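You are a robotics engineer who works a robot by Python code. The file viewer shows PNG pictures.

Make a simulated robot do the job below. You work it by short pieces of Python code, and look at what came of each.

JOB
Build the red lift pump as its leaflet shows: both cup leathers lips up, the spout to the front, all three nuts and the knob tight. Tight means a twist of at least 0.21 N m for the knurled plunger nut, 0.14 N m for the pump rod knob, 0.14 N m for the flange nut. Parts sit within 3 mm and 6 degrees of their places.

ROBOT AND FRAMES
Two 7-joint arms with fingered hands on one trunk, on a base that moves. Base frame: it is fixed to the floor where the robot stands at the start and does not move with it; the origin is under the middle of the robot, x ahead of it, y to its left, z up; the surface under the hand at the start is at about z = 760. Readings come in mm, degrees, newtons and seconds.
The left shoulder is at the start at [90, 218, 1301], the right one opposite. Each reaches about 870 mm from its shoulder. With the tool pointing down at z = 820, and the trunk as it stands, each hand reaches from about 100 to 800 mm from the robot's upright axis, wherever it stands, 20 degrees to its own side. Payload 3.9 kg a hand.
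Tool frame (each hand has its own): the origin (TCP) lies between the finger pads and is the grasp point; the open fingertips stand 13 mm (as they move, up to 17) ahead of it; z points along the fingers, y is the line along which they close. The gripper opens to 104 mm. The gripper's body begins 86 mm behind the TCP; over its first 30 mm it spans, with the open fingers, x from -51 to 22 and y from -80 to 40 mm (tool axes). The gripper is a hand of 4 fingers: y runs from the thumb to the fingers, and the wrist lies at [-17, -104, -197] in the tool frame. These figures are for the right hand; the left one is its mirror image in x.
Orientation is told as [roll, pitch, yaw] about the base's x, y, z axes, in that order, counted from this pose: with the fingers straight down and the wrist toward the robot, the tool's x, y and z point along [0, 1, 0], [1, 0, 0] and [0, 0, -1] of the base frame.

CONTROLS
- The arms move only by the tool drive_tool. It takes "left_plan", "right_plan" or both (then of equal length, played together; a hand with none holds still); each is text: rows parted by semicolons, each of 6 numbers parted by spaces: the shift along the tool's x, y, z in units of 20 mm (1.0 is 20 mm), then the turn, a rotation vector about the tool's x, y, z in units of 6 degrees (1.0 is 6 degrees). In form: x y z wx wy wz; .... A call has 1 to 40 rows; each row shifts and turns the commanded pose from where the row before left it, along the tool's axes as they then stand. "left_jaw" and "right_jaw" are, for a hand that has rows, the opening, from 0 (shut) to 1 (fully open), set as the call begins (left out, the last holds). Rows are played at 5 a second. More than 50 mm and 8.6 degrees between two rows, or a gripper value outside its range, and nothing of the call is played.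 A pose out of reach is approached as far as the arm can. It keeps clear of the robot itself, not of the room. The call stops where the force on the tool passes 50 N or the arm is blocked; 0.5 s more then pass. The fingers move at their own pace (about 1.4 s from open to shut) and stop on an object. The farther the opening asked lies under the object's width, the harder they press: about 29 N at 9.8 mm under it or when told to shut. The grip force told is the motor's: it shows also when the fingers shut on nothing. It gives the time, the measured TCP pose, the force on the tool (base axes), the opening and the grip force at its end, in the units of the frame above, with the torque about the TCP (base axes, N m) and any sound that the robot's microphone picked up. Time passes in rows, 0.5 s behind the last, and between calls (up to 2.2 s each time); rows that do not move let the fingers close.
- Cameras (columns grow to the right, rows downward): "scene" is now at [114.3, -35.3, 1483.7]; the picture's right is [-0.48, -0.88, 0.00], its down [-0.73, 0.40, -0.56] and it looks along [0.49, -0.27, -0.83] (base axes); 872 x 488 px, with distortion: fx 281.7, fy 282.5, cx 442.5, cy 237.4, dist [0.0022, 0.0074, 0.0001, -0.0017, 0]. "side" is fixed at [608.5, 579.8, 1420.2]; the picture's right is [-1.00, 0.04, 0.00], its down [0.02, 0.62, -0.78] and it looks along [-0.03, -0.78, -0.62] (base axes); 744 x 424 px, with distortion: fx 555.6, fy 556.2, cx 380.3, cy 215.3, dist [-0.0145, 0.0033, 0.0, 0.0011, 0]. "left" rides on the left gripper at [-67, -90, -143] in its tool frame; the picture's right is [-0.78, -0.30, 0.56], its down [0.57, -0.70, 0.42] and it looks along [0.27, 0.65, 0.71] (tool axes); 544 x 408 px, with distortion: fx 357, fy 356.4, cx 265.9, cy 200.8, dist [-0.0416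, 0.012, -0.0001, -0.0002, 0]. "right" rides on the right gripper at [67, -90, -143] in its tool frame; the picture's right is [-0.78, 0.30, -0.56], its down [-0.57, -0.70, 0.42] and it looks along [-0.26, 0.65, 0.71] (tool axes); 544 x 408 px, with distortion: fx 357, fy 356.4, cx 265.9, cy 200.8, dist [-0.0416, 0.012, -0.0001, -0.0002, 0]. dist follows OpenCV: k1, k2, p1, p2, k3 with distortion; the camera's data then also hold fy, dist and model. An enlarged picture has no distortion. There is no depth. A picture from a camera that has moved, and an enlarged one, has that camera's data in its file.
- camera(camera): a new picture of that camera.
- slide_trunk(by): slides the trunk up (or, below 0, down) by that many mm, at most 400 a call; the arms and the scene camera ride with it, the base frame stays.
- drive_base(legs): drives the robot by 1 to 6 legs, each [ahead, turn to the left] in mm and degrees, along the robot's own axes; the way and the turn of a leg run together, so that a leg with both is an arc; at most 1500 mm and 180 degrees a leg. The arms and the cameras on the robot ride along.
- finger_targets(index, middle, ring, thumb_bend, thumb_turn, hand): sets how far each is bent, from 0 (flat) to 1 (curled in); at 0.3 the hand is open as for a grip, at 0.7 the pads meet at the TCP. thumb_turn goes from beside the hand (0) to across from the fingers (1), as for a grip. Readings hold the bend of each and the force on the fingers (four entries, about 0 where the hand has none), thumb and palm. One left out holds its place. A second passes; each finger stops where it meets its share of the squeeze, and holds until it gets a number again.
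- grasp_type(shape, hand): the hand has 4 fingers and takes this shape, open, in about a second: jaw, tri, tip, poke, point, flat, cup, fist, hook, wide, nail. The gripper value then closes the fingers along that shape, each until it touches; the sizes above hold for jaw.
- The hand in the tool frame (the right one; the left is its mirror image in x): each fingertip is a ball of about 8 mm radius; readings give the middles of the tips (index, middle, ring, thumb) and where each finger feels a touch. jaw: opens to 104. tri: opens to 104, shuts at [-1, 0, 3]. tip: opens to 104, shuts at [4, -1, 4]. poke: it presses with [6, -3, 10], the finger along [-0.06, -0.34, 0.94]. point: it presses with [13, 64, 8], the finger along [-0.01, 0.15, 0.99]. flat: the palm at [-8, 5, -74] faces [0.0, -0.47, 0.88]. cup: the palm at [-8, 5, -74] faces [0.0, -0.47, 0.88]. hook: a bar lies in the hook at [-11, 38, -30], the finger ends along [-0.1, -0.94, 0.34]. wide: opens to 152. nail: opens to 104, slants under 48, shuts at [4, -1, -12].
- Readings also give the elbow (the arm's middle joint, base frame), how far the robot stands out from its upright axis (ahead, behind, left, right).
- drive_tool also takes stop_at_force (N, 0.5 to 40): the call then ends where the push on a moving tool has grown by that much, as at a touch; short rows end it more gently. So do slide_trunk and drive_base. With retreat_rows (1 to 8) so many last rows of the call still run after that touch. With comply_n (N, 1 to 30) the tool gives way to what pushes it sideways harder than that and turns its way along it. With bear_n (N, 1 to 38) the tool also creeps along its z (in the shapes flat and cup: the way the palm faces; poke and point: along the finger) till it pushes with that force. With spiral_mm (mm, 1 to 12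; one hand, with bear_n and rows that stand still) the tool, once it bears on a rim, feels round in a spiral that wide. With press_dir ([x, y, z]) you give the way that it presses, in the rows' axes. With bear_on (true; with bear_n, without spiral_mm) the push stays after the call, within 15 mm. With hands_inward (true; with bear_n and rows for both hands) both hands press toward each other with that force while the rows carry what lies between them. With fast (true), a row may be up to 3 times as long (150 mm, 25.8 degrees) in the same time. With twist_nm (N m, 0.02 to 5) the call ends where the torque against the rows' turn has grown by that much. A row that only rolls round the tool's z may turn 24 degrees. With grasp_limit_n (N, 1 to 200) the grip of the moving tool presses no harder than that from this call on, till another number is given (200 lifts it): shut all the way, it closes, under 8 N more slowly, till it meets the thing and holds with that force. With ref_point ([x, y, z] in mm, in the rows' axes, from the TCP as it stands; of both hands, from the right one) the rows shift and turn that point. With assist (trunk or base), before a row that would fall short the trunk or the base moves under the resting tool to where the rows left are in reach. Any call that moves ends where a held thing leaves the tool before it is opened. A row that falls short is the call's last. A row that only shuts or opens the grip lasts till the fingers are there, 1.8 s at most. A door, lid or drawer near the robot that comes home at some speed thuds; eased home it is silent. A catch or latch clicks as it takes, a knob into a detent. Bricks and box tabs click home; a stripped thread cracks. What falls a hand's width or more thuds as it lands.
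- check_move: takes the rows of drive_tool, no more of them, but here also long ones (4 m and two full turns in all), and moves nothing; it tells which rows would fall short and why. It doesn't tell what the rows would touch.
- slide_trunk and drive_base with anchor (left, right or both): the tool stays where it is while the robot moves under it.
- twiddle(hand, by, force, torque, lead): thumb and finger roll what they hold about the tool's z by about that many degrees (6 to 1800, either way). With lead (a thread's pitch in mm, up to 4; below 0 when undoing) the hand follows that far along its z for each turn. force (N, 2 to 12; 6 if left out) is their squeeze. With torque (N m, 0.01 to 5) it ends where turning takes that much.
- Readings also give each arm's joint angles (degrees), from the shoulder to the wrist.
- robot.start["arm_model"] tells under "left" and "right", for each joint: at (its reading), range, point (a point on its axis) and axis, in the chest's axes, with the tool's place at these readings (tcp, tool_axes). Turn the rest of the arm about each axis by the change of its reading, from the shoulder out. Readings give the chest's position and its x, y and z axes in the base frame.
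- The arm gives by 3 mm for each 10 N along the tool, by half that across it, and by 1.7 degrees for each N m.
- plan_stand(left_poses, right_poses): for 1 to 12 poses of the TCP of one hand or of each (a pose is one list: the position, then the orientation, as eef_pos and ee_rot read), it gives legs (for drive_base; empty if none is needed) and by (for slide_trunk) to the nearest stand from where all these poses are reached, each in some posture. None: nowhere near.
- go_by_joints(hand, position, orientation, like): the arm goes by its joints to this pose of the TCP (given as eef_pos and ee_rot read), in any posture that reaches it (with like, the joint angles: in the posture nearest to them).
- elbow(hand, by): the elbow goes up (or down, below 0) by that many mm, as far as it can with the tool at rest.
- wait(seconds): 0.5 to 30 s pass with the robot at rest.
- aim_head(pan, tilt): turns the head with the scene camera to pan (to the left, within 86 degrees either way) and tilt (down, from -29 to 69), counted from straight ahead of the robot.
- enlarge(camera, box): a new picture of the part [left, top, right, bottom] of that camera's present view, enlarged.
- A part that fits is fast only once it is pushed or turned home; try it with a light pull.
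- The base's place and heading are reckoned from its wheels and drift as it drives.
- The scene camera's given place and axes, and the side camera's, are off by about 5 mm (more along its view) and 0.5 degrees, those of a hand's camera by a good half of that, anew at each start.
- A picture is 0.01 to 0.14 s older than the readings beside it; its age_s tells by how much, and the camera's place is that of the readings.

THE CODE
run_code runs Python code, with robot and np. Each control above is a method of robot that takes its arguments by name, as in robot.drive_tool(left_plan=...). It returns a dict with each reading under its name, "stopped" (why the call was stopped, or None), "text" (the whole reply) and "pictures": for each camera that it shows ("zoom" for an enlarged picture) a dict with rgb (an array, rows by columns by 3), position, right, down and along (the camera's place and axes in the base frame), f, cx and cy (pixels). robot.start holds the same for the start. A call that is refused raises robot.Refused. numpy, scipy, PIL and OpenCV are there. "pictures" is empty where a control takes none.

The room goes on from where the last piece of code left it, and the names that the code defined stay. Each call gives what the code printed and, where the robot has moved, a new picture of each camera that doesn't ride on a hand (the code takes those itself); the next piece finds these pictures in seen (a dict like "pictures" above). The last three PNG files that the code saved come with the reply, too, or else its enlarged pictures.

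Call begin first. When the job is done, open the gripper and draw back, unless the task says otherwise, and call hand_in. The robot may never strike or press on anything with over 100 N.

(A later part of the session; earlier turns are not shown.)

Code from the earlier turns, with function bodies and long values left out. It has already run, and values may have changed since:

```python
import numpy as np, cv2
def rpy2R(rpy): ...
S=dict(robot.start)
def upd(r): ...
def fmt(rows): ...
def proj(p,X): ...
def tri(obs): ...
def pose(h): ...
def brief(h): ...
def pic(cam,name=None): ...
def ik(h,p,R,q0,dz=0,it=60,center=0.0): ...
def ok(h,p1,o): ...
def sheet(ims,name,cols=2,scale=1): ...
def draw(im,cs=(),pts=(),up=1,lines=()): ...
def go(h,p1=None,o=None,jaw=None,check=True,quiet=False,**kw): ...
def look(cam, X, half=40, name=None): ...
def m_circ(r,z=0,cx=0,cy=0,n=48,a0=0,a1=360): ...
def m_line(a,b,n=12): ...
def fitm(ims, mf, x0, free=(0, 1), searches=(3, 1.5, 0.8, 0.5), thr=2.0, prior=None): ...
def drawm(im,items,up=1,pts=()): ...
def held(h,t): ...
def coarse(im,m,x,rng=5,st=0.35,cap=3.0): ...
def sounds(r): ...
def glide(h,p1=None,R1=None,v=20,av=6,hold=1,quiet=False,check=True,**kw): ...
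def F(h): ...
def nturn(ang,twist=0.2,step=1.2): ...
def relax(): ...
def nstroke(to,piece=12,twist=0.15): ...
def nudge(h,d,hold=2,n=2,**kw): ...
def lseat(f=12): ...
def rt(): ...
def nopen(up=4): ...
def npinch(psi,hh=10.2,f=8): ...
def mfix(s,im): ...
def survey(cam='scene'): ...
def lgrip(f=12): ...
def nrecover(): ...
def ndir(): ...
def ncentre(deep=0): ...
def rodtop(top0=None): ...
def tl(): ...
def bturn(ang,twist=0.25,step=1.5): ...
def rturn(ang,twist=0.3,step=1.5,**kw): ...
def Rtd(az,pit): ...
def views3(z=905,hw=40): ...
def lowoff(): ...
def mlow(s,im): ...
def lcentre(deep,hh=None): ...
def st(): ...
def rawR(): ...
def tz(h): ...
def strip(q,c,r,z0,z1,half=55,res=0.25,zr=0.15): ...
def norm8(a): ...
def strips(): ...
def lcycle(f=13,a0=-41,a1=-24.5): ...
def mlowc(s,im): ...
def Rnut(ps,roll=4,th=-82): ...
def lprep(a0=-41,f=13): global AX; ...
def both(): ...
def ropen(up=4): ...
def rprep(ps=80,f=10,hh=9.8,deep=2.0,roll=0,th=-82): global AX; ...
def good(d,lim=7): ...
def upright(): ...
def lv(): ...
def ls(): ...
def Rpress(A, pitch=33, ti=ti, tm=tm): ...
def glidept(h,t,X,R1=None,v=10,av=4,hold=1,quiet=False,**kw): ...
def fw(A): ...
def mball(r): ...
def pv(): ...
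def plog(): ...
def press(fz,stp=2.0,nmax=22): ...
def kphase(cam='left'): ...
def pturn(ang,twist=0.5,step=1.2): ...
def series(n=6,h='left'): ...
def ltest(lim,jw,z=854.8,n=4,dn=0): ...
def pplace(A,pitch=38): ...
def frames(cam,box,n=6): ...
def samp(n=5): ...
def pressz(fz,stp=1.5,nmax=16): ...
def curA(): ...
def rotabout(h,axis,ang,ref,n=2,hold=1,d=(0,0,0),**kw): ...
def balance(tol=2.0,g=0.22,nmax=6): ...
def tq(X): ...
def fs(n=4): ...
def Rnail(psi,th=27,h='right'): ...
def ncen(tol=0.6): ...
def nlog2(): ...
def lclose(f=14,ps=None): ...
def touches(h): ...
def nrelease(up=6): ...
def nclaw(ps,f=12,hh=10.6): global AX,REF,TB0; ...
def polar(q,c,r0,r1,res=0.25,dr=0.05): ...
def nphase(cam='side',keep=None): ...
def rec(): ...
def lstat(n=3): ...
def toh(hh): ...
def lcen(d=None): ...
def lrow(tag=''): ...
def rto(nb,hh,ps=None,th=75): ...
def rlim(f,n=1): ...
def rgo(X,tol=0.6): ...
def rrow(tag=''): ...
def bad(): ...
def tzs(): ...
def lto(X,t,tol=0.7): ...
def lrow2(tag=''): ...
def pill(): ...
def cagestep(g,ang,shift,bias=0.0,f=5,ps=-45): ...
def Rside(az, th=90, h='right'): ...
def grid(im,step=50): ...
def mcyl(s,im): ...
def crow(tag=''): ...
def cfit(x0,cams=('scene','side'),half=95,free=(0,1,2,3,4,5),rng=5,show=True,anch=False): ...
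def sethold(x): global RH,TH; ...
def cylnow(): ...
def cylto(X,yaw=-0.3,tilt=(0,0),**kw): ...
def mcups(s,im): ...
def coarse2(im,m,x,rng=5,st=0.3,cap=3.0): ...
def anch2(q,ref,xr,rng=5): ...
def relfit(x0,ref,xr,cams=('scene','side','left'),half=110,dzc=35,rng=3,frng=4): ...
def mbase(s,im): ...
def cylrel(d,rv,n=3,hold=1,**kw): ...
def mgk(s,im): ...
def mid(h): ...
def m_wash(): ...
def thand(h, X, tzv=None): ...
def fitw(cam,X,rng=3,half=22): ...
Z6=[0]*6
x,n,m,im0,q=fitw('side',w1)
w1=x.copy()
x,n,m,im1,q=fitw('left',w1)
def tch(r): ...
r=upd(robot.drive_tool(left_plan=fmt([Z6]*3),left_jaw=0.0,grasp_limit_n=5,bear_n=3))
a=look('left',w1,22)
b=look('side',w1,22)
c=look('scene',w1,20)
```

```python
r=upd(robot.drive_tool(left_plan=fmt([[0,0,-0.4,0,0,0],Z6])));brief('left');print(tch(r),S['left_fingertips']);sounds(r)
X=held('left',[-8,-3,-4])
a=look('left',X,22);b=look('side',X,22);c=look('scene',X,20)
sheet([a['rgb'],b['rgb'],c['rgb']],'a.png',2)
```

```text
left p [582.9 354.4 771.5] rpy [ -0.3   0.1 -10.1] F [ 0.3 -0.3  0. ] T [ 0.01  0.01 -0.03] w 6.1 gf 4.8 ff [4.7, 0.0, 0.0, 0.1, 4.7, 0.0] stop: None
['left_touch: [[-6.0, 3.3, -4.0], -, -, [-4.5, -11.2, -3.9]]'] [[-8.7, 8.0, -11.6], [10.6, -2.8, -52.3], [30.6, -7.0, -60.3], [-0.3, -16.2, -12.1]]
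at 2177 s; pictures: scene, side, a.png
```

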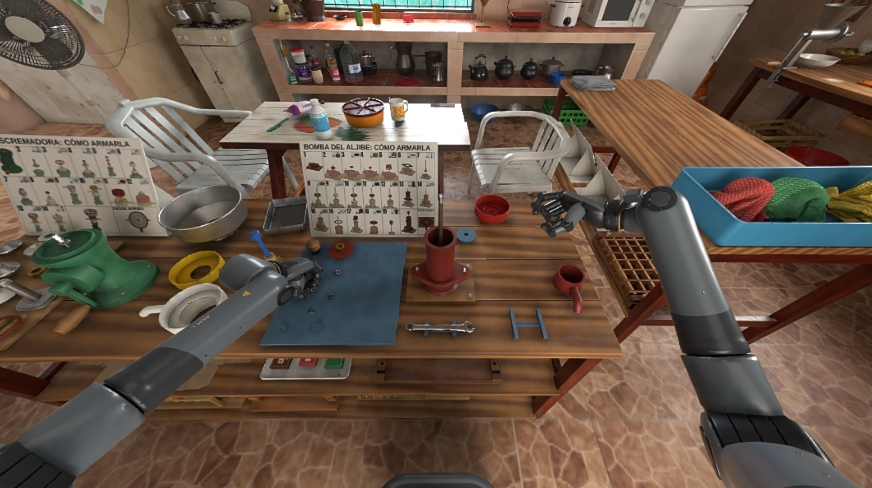

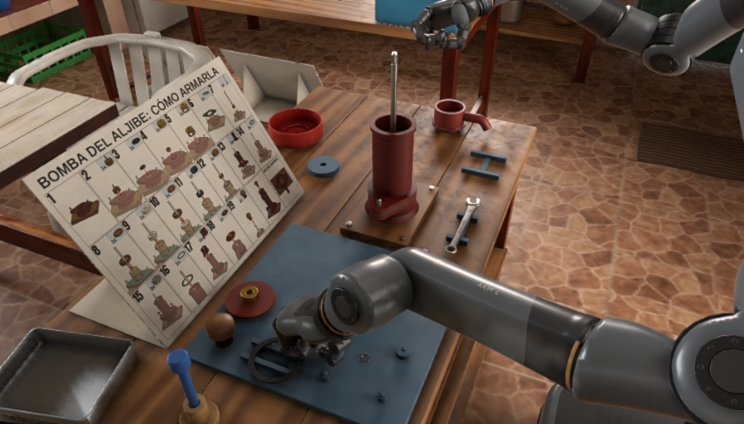

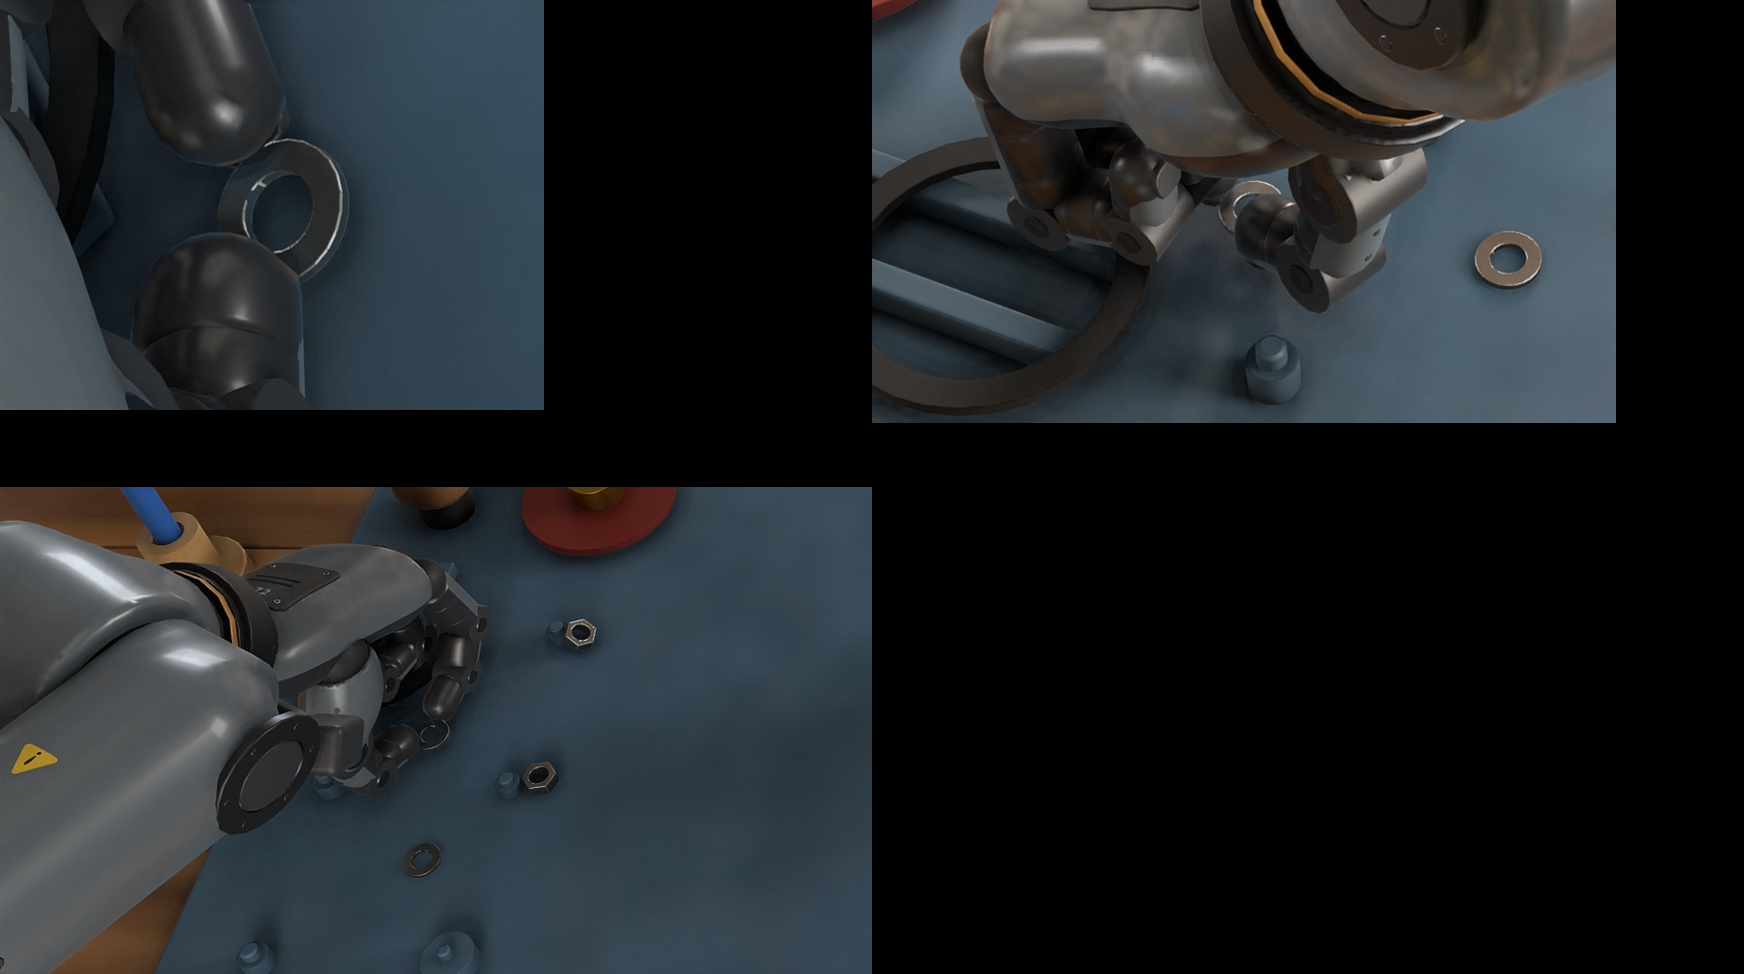

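```python
r=upd(robot.drive_tool(left_plan=fmt([[0,0,-0.4,0,0,0]]*10+[Z6])));print(tch(r))
twL=np.array([-8.5,-4.8,-3.5])
glidept('left',twL,[605.2,59.6+28,856],rpy2R([0,0,-6]),v=14,av=2)
brief('left');print(tch(S))
X=held('left',twL)
a=look('left',X+[0,-15,-8],40);b=look('side',X+[0,-15,-8],40);c=look('scene',X,20)
sheet([a['rgb'],b['rgb'],c['rgb']],'a.png',2)
```

```text
['left_touch: [[-6.4, 2.4, -3.3], -, -, [-4.1, -12.1, -3.9]]']
  at [605.5  88.9 856.9] F [-0.7 -0.1  0. ] [27.2, 28.5, -43.5, 96.4, 12.9, -68.7, 46.8] 
left p [611.1  96.8 853.5] rpy [ 0.3 -0.1 -6.1] F [-0.7 -0.1  0. ] T [ 0.01  0.01 -0.01] w 6.2 gf 5.3 ff [5.4, 0.0, 0.0, 0.0, 5.4, 0.1] stop: None
['left_touch: [[-6.7, 3.8, -4.0], -, -, [-4.1, -10.8, -3.7]]']
at 2185 s; pictures: scene, side, a.png
```

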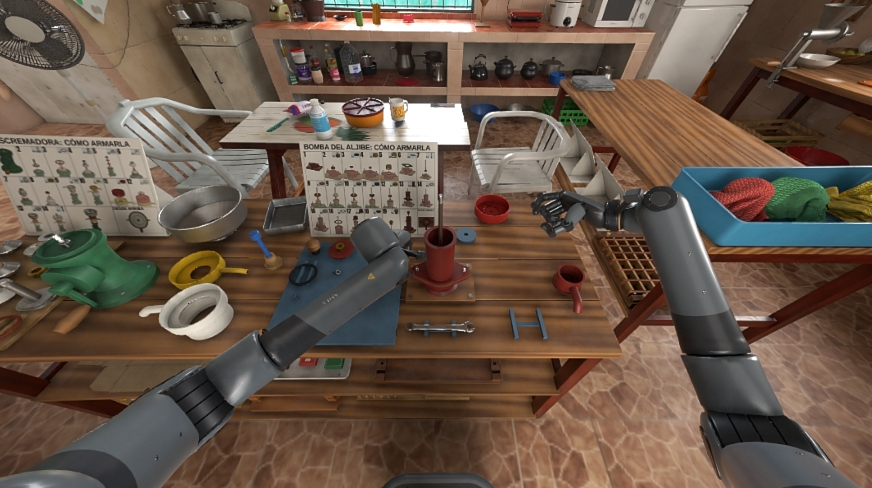

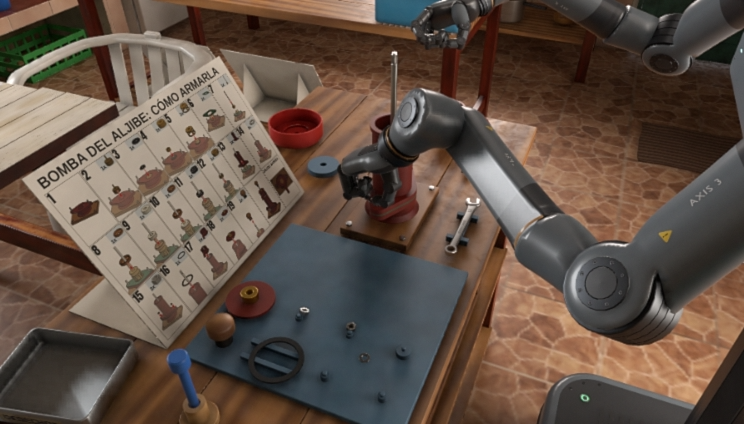

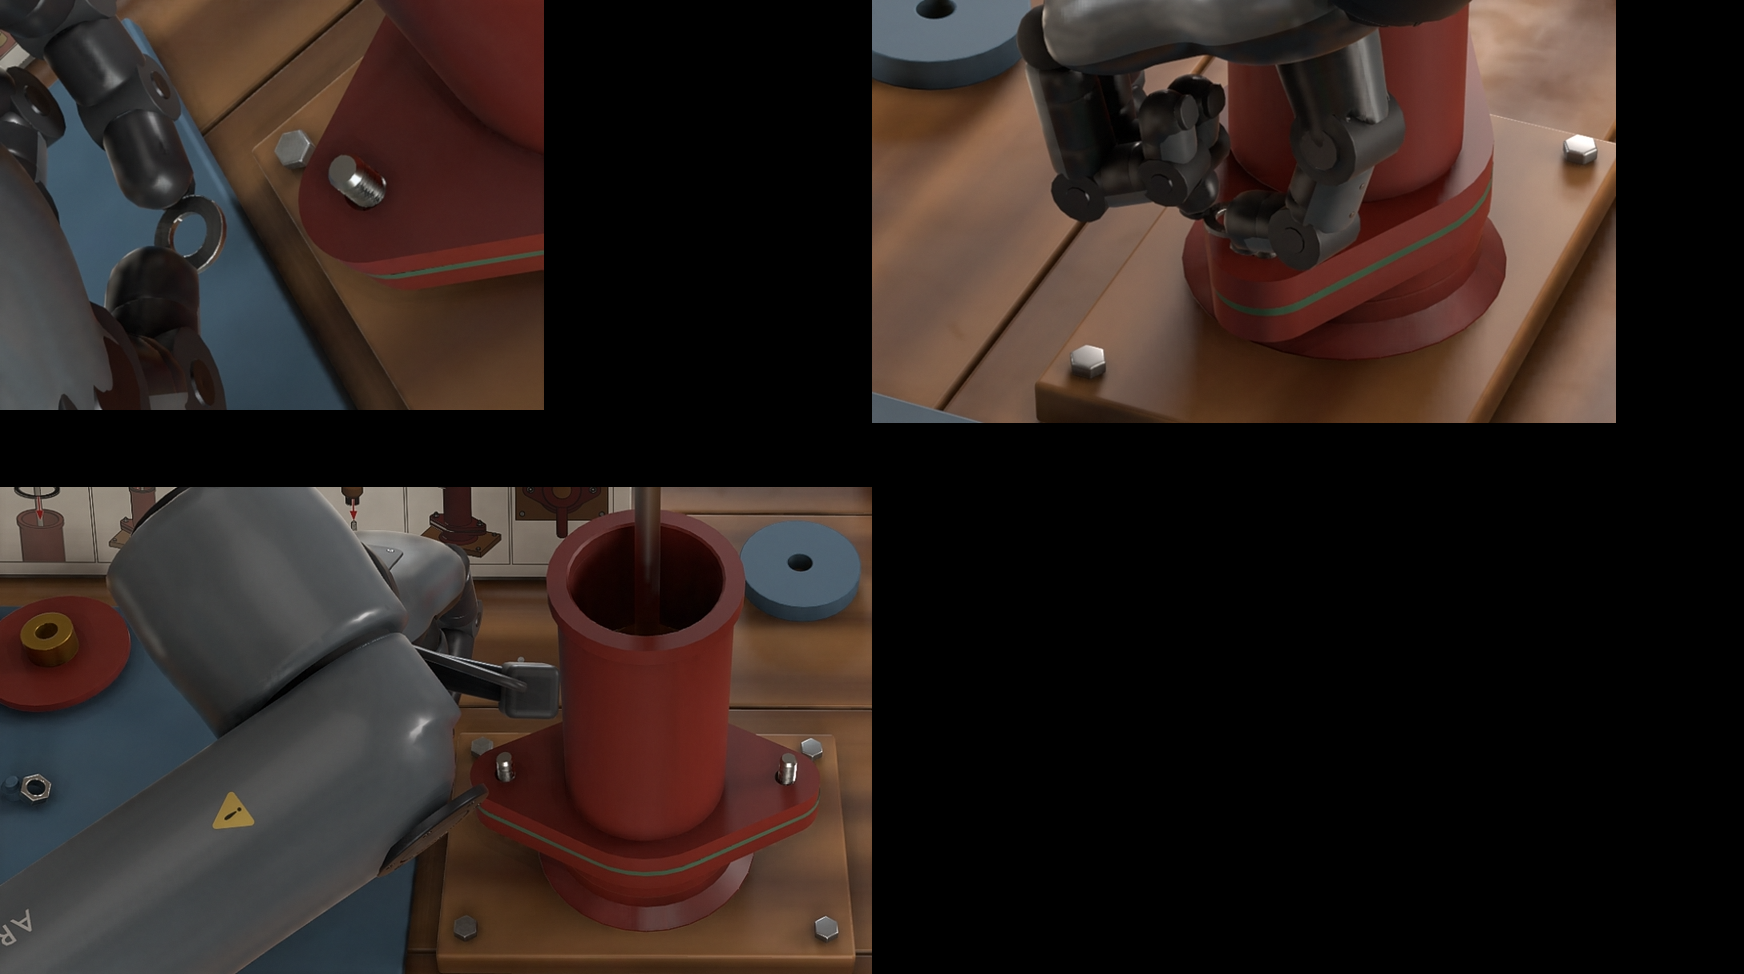

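```python
print(S['chest position'],S['right_joint angles'])
Ro=Rside(78,80)
print(ok('right',np.array([500,-70,875.]),Ro))
q,e,m,pts=ik('right',np.array([500,-70,875.]),Ro,S['right_joint angles']);print(q.round(0),e,m,pts.round(0))
glide('right',[500,-170,930],Ro,v=20,av=5)
glide('right',[500,-70,875],Ro,v=15,av=5)
SL=np.array([605.2,59.6,837.5]);SR=np.array([605.2,-68.5,837.5])
a=look('right',SL+[0,12,8],30);b=pic('right')
sheet([a['rgb'],b['rgb']],'a.png',2);print(S['right_joint angles'],tch(S))
```

```text
[-1.2, -0.2, 1234.9] [16.8, 34.8, 5.2, 96.3, 87.6, -70.9, 19.3]
True
[-16.  10. -10. 112.  76. -34.  14.] 0.00011239617020356133 32.13225105201592 [[  69. -154. 1235.]
 [  63. -223. 1236.]
 [  39. -237. 1154.]
 [  10. -266.  953.]
 [ 121. -253.  932.]
 [ 357. -240.  893.]
 [ 398. -205.  885.]]
right p [ 500.5 -170.1  929.5] rpy [ 80.   -0.2 -12.1] F [1.  0.1 0.4] T [-0.    0.01  0.  ] w 26.4 gf 0.0 ff [0.0, 0.1, 0.0, 0.0, 0.1, 0.0] stop: None
right p [499.  -67.5 875.2] rpy [ 80.1   0.1 -11.7] F [-0.  -0.2  0.1] T [ 0.01 -0.01  0.  ] w 26.4 gf 0.0 ff [0.0, 0.0, 0.0, 0.0, 0.1, 0.0] stop: None
[-16.4, 12.5, -12.0, 112.3, 77.0, -32.1, 15.2] ['left_touch: [[-6.5, 4.7, -3.9], -, -, [-4.7, -11.4, -3.3]]']
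at 2191 s; pictures: scene, side, a.png
```

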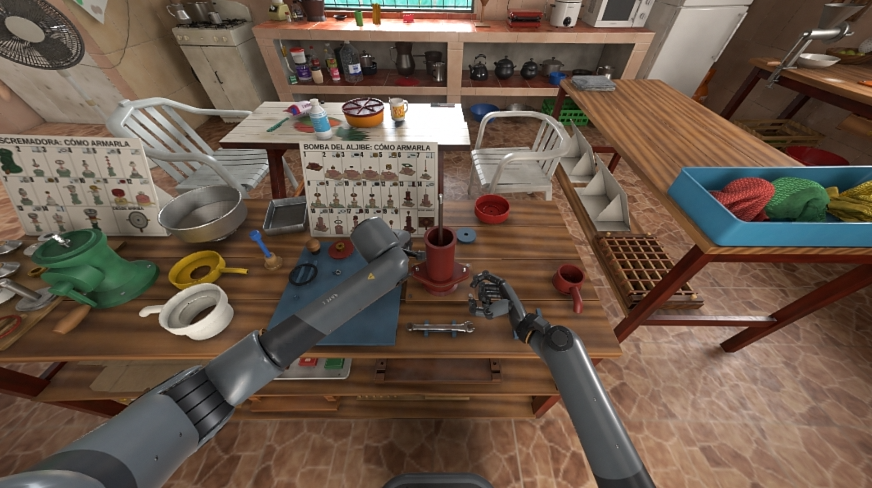

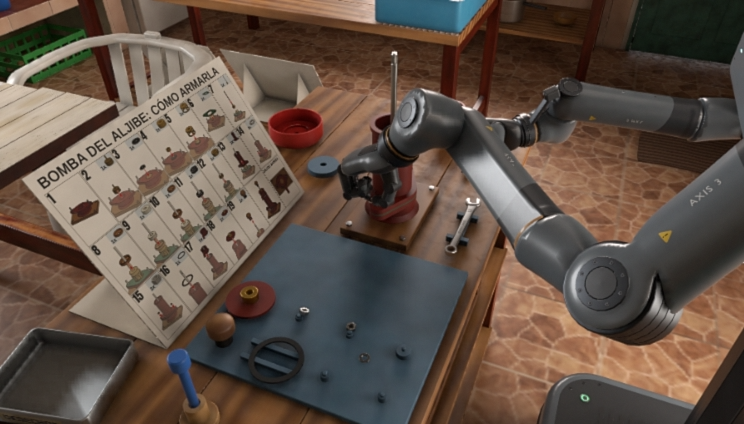

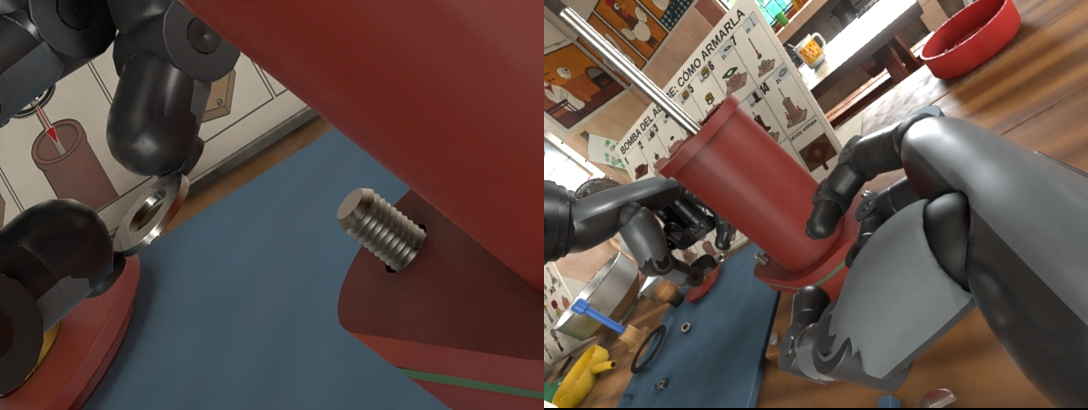

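```python
MST=m_circ(3.2,n=28)
def studfit(q,X,rng=3):
    x,n,m=fitm([q],MST,coarse(q,MST,np.r_[X,0,0,0],rng),searches=(.8,.5,.3));return x[:3],n,m
Xw=held('left',twL)
qa=look('left',(Xw+SL)/2,30);qb=look('right',(Xw+SL)/2,30)
for q in (qa,qb): print(proj(q,Xw).round(0),proj(q,SL).round(0))
sheet([draw(q,pts=[Xw,SL],up=2) for q in (qa,qb)],'a.png',2)
```

```text
[152. 237.] [369. 156.]
[169. 206.] [370. 206.]
at 2191 s; pictures: none, as the robot has not moved
```

View a.png

```text
The path a.png is not an absolute path, it should start with `/`. Maybe you meant /a.png?
```

```python
sheet([draw(q,pts=[Xw,SL],up=2) for q in (qa,qb)],'b.png',2)
```

```text
at 2191 s; pictures: none, as the robot has not moved
```

```python
sheet([draw(q,pts=[Xw,SL],up=2)[100:700] for q in (qa,qb)],'b.png',1)
```

```text
at 2191 s; pictures: b.png
```

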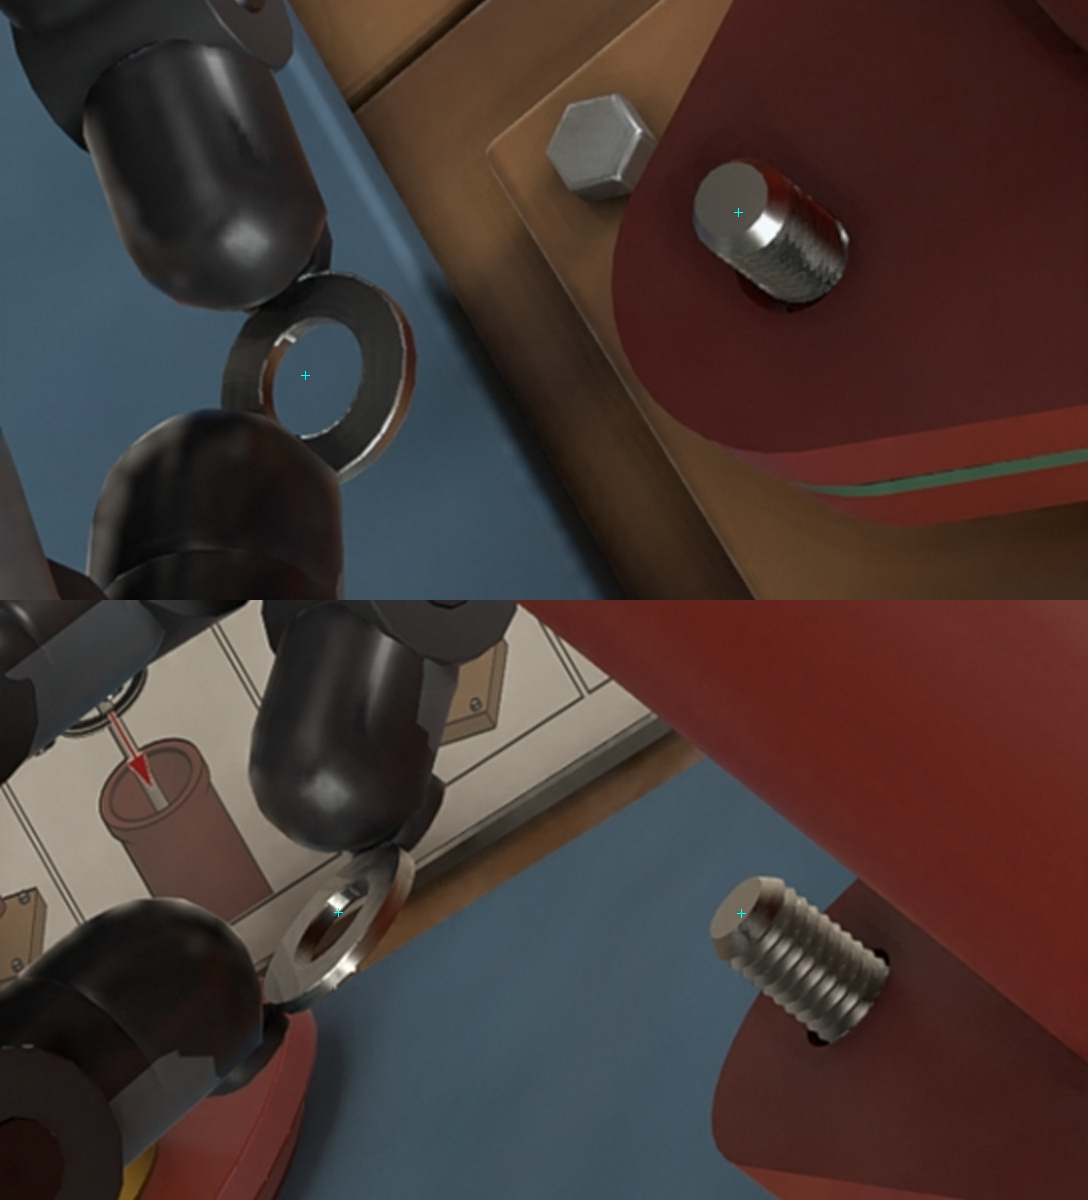

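```python
MST=m_circ(2.95,n=28);MW=np.vstack([m_circ(8.0,n=40),m_circ(4.2,n=24)])
def two(qs,M,X,rng=1.5,searches=(.8,.5,.3)):
    obs=[];info=[]
    for q in qs:
        x,n,m=fitm([q],M,coarse(q,M,np.r_[X,0,0,0],rng,st=0.2),searches=searches);obs.append((q,proj(q,x[:3])));info.append((n,m))
    Y,e=tri(obs);return Y,e,info
U=lambda x,y:[(x+0.5)/2-0.5,(y+100+0.5)/2-0.5]
Xs0,e=tri([(qa,U(733,200)),(qb,U(737,306))]);Xw0,e2=tri([(qa,U(311,377)),(qb,U(333,322))]);print(Xs0,e,Xw0,e2)
Xs,e,i=two([qa,qb],MST,Xs0,0.8);print('stud',Xs,e,i)
Xw,e,i=two([qa,qb],MW,Xw0,0.8);print('washer',Xw,e,i)
xw,n,m=fitm([qa,qb],MW,np.r_[Xw,0,0,0],free=(0,1,2,3,4),searches=(.8,.5,.3));print(xw,n,m)
p,R=pose('left');twL=R.T@(Xw-p);print(twL)
glidept('left',twL,Xs+[0,0,7],v=6,stop_at_force=1.5)
Xw=held('left',twL)
qa=look('left',(Xw+SL)/2,20);qb=look('right',(Xw+SL)/2,20)
sheet([draw(q,pts=[Xw,Xs],up=2)[100:700] for q in (qa,qb)],'b.png',1);print(tch(S))
```

```text
[605.6   59.38 838.17] [0.24, 0.24] [604.61  88.78 857.  ] [0.33, 0.33]
stud [605.69  59.52 838.22] [0.36, 0.36] [(27, 0.03), (28, 0.02)]
washer [604.5   88.71 857.11] [0.31, 0.31] [(36, 0.1), (53, 0.08)]
[604.66  88.8  857.01   0.72  -0.22   0.  ] 84 0.11
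[-8.91 -5.77 -3.77]
  at [606.1  57.9 843.6] F [-0.1 -0.   0.4] [28.8, 24.5, -45.8, 92.5, 10.3, -68.2, 48.8] 
['left_touch: [[-6.0, 4.8, -4.6], -, -, [-4.3, -11.3, -3.8]]']
at 2193 s; pictures: scene, side, b.png
```

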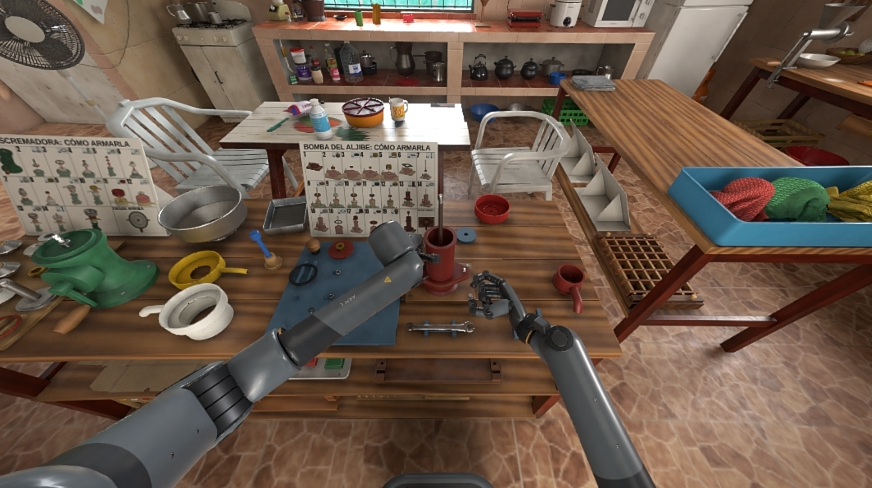

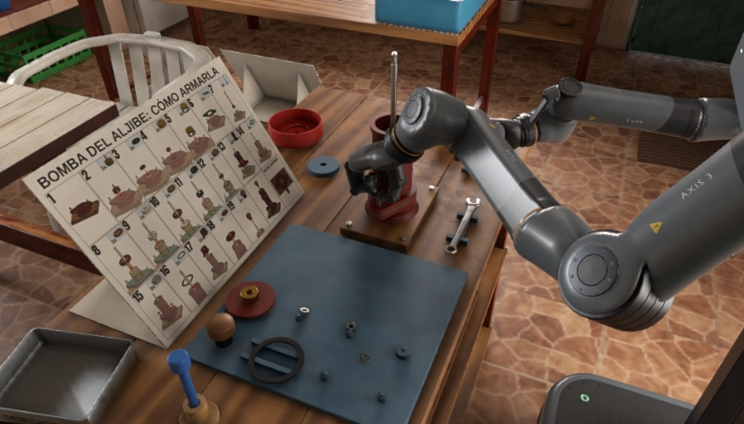

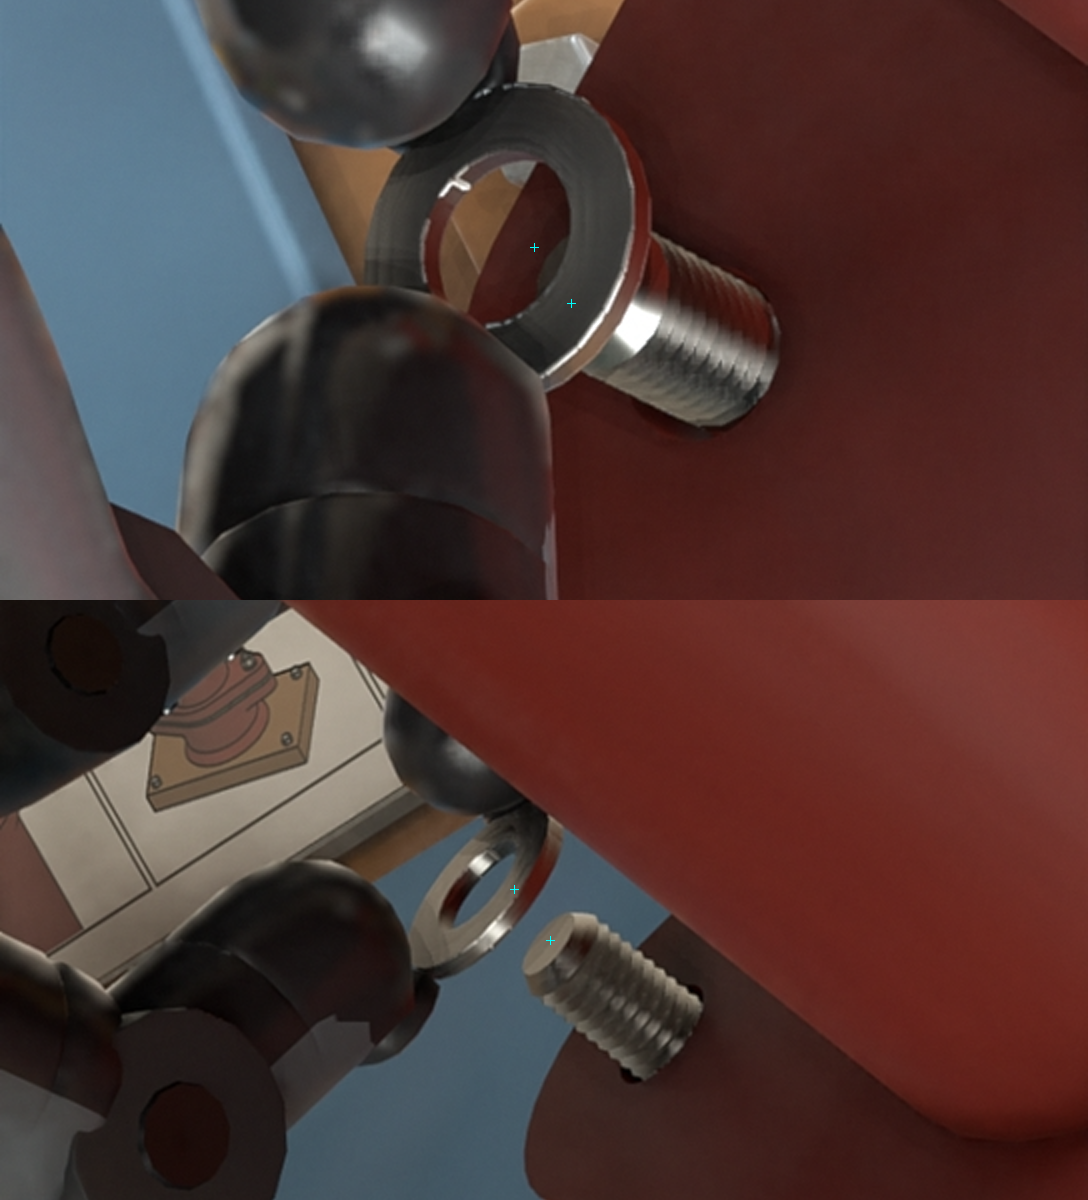

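```python
def m_stud(s,im):
    v=im['position']-m_stud.at;a=np.degrees(np.arctan2(v[1],v[0]))
    o=[m_circ(2.95,n=16),m_circ(3.95,-13.0,n=16,a0=a-70,a1=a+70)]
    for sg in(1,-1):
        c=np.radians(a+sg*89);o.append(m_line([3.9*np.cos(c),3.9*np.sin(c),-2],[3.9*np.cos(c),3.9*np.sin(c),-12],14))
    return np.vstack(o)
m_stud.at=Xs
def relpos(qs,MA,XA,MB,XB,rngA=2.5,rngB=2.5,show=True,name='b.png'):
    # place of A against B from the pictures alone (each camera is shifted so that B falls on XB)
    obs=[];out=[]
    for q in qs:
        xb,nb,mb=fitm([q],MB,coarse(q,MB,np.r_[XB,0,0,0],rngB,st=0.2),searches=(.8,.5,.3))
        q2=dict(q);q2['position']=q['position']+(XB-xb[:3])
        xa,na,ma=fitm([q2],MA,coarse(q2,MA,np.r_[XA,0,0,0],rngA,st=0.2),searches=(.8,.5,.3))
        obs.append((q2,proj(q2,xa[:3])));print('  ',q['cam'],'B',(xb[:3]-XB).round(1),nb,mb,'A',(xa[:3]-XB).round(1),na,ma)
        out.append(drawm(q2,[(MA,xa),(MB,XB)],2)[100:700])
    Y,e=tri(obs);print('  rel',(Y-XB).round(2),e)
    if show: sheet(out,name,1)
    return Y-XB
d=relpos([qa,qb],MW,Xs+[0,0,7],m_stud,Xs)
```

```text
left B [ 0.4 -1.   0. ] 52 0.05 A [0.6 0.3 7. ] 47 0.04
   right B [-0.4 -0.   0. ] 59 0.04 A [1.8 1.5 7. ] 53 0.1
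  rel [ 0.15 -0.06  7.82] [0.1, 0.1]
at 2193 s; pictures: b.png
```

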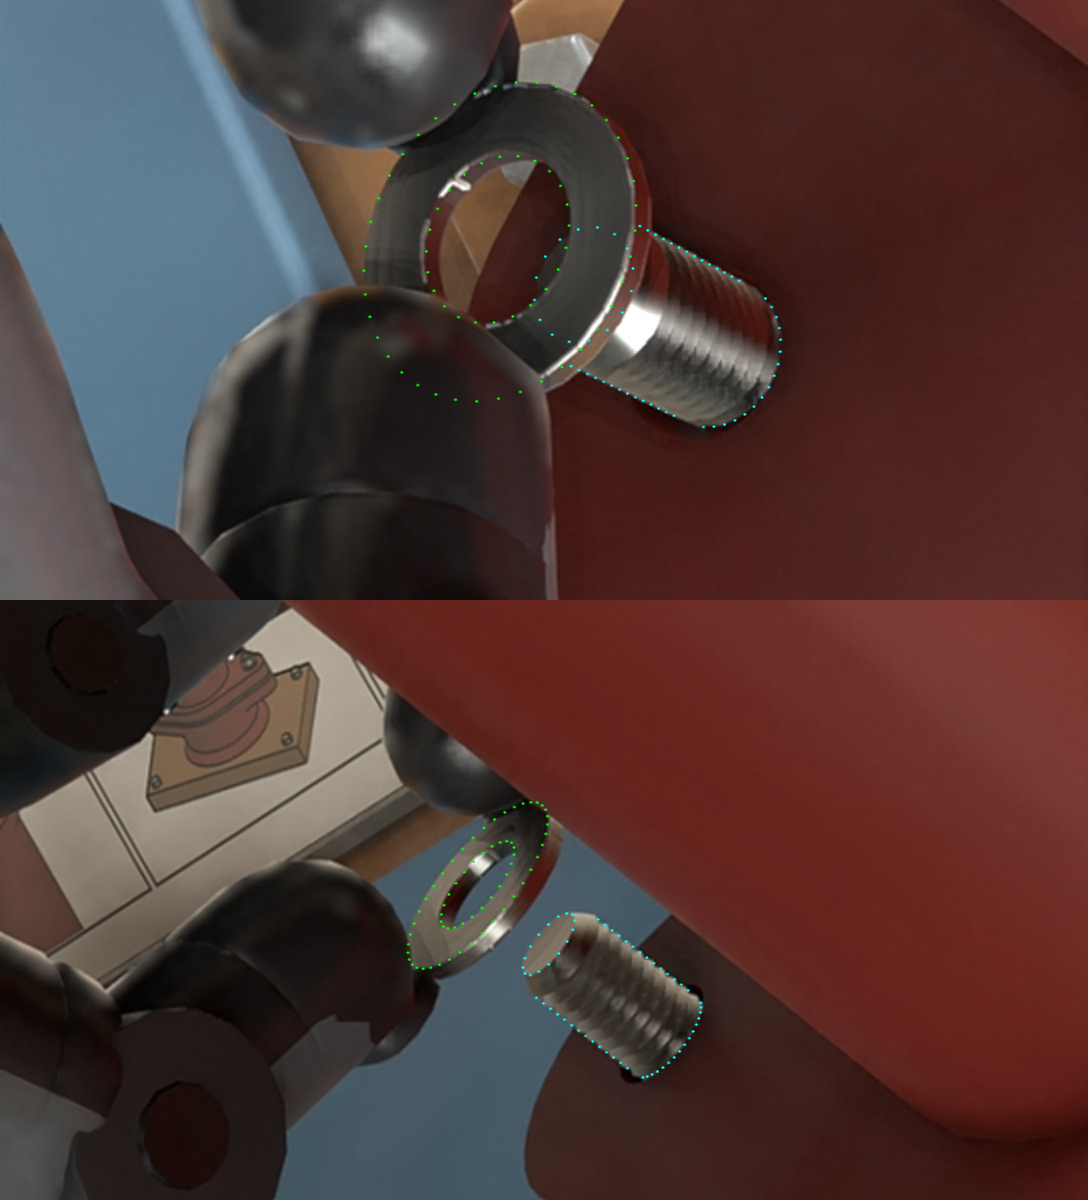

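```python
def tz_(by,**kw):
    r=upd(robot.slide_trunk(by=by,**kw));sounds(r)
    if r.get('stopped'): print('  stop:',r['stopped'])
    return r
def meas(MA,dz,X=None,**kw):
    X=Xs if X is None else X;m_stud.at=X
    qs=[look(c,X+[0,0,dz/2-2],20) for c in('left','right')]
    return relpos(qs,MA,X+[0,0,dz],m_stud,X,**kw)
tz_(-5);d=meas(MW,2.8);brief('left')
```

```text
left B [ 0.7 -0.2  0. ] 46 0.06 A [0.8 0.7 2.8] 43 0.09
   right B [ 0.3 -0.5  0. ] 50 0.05 A [1.6 1.5 2.8] 48 0.11
  rel [0.57 0.51 3.31] [0.08, 0.08]
left p [614.   66.7 835.4] rpy [ 0.3 -0.1 -6.1] F [-0.7 -0.2  0. ] T [-0.01  0.02 -0.03] w 6.2 gf 4.8 ff [5.0, 0.1, 0.1, 0.0, 5.0, 0.0] stop: None
at 2194 s; pictures: scene, side, b.png
```

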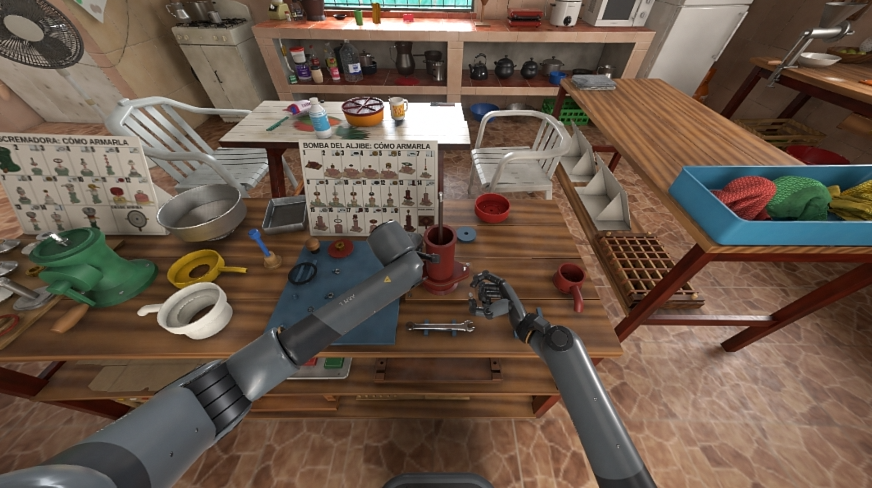

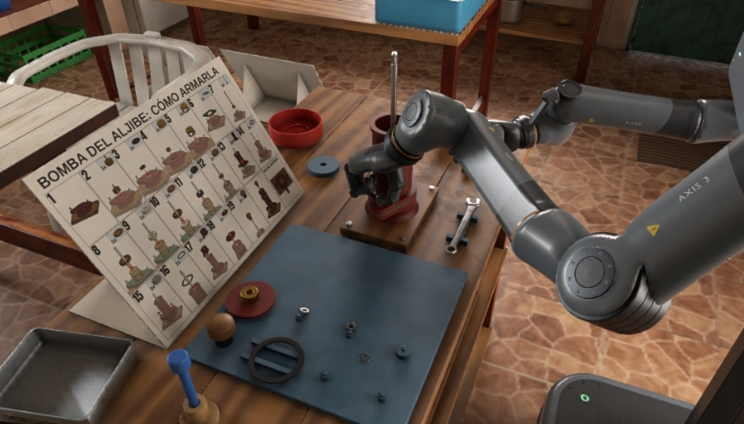

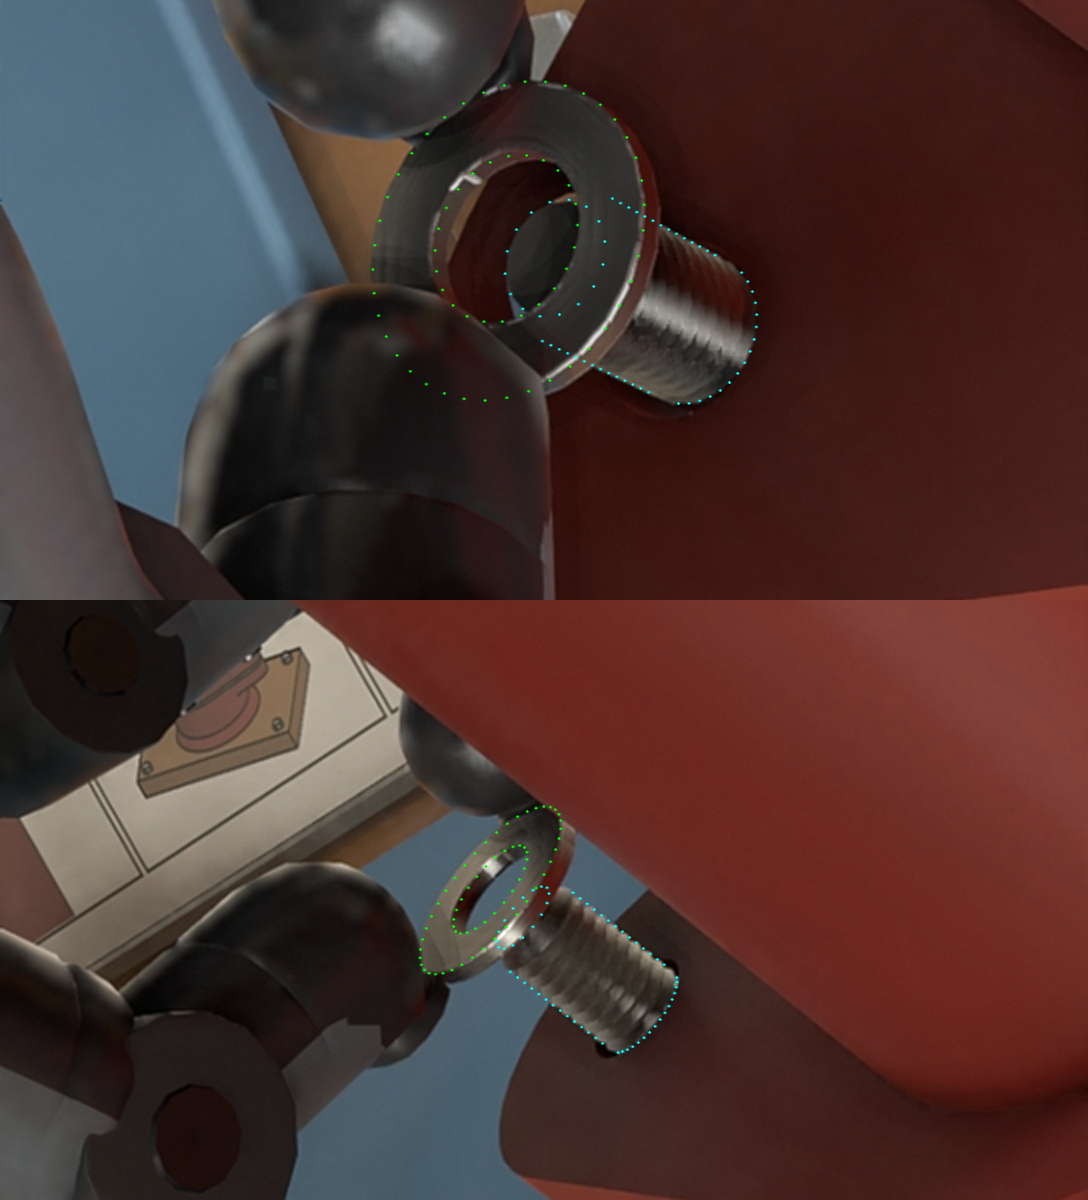

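```python
tz_(-3);brief('left');d=meas(MW,0.2);print(tch(S))
```

```text
left p [613.   67.3 830.8] rpy [ 0.3  0.  -6.1] F [ 0.  -1.1 -0.2] T [ 0.05  0.01 -0.03] w 6.2 gf 5.3 ff [4.7, 0.0, 0.0, 0.1, 5.5, 0.0] stop: None
   left B [ 0.9 -0.2  0. ] 52 0.04 A [-0.2  0.3  0.2] 47 0.09
   right B [-0.2 -0.2  0. ] 57 0.04 A [-0.6 -0.6  0.2] 57 0.05
  rel [ 0.26  0.46 -0.35] [0.07, 0.07]
['left_touch: [[-5.2, 4.1, -4.0], -, -, [-3.8, -10.7, -3.8]]']
at 2195 s; pictures: scene, side, b.png
```

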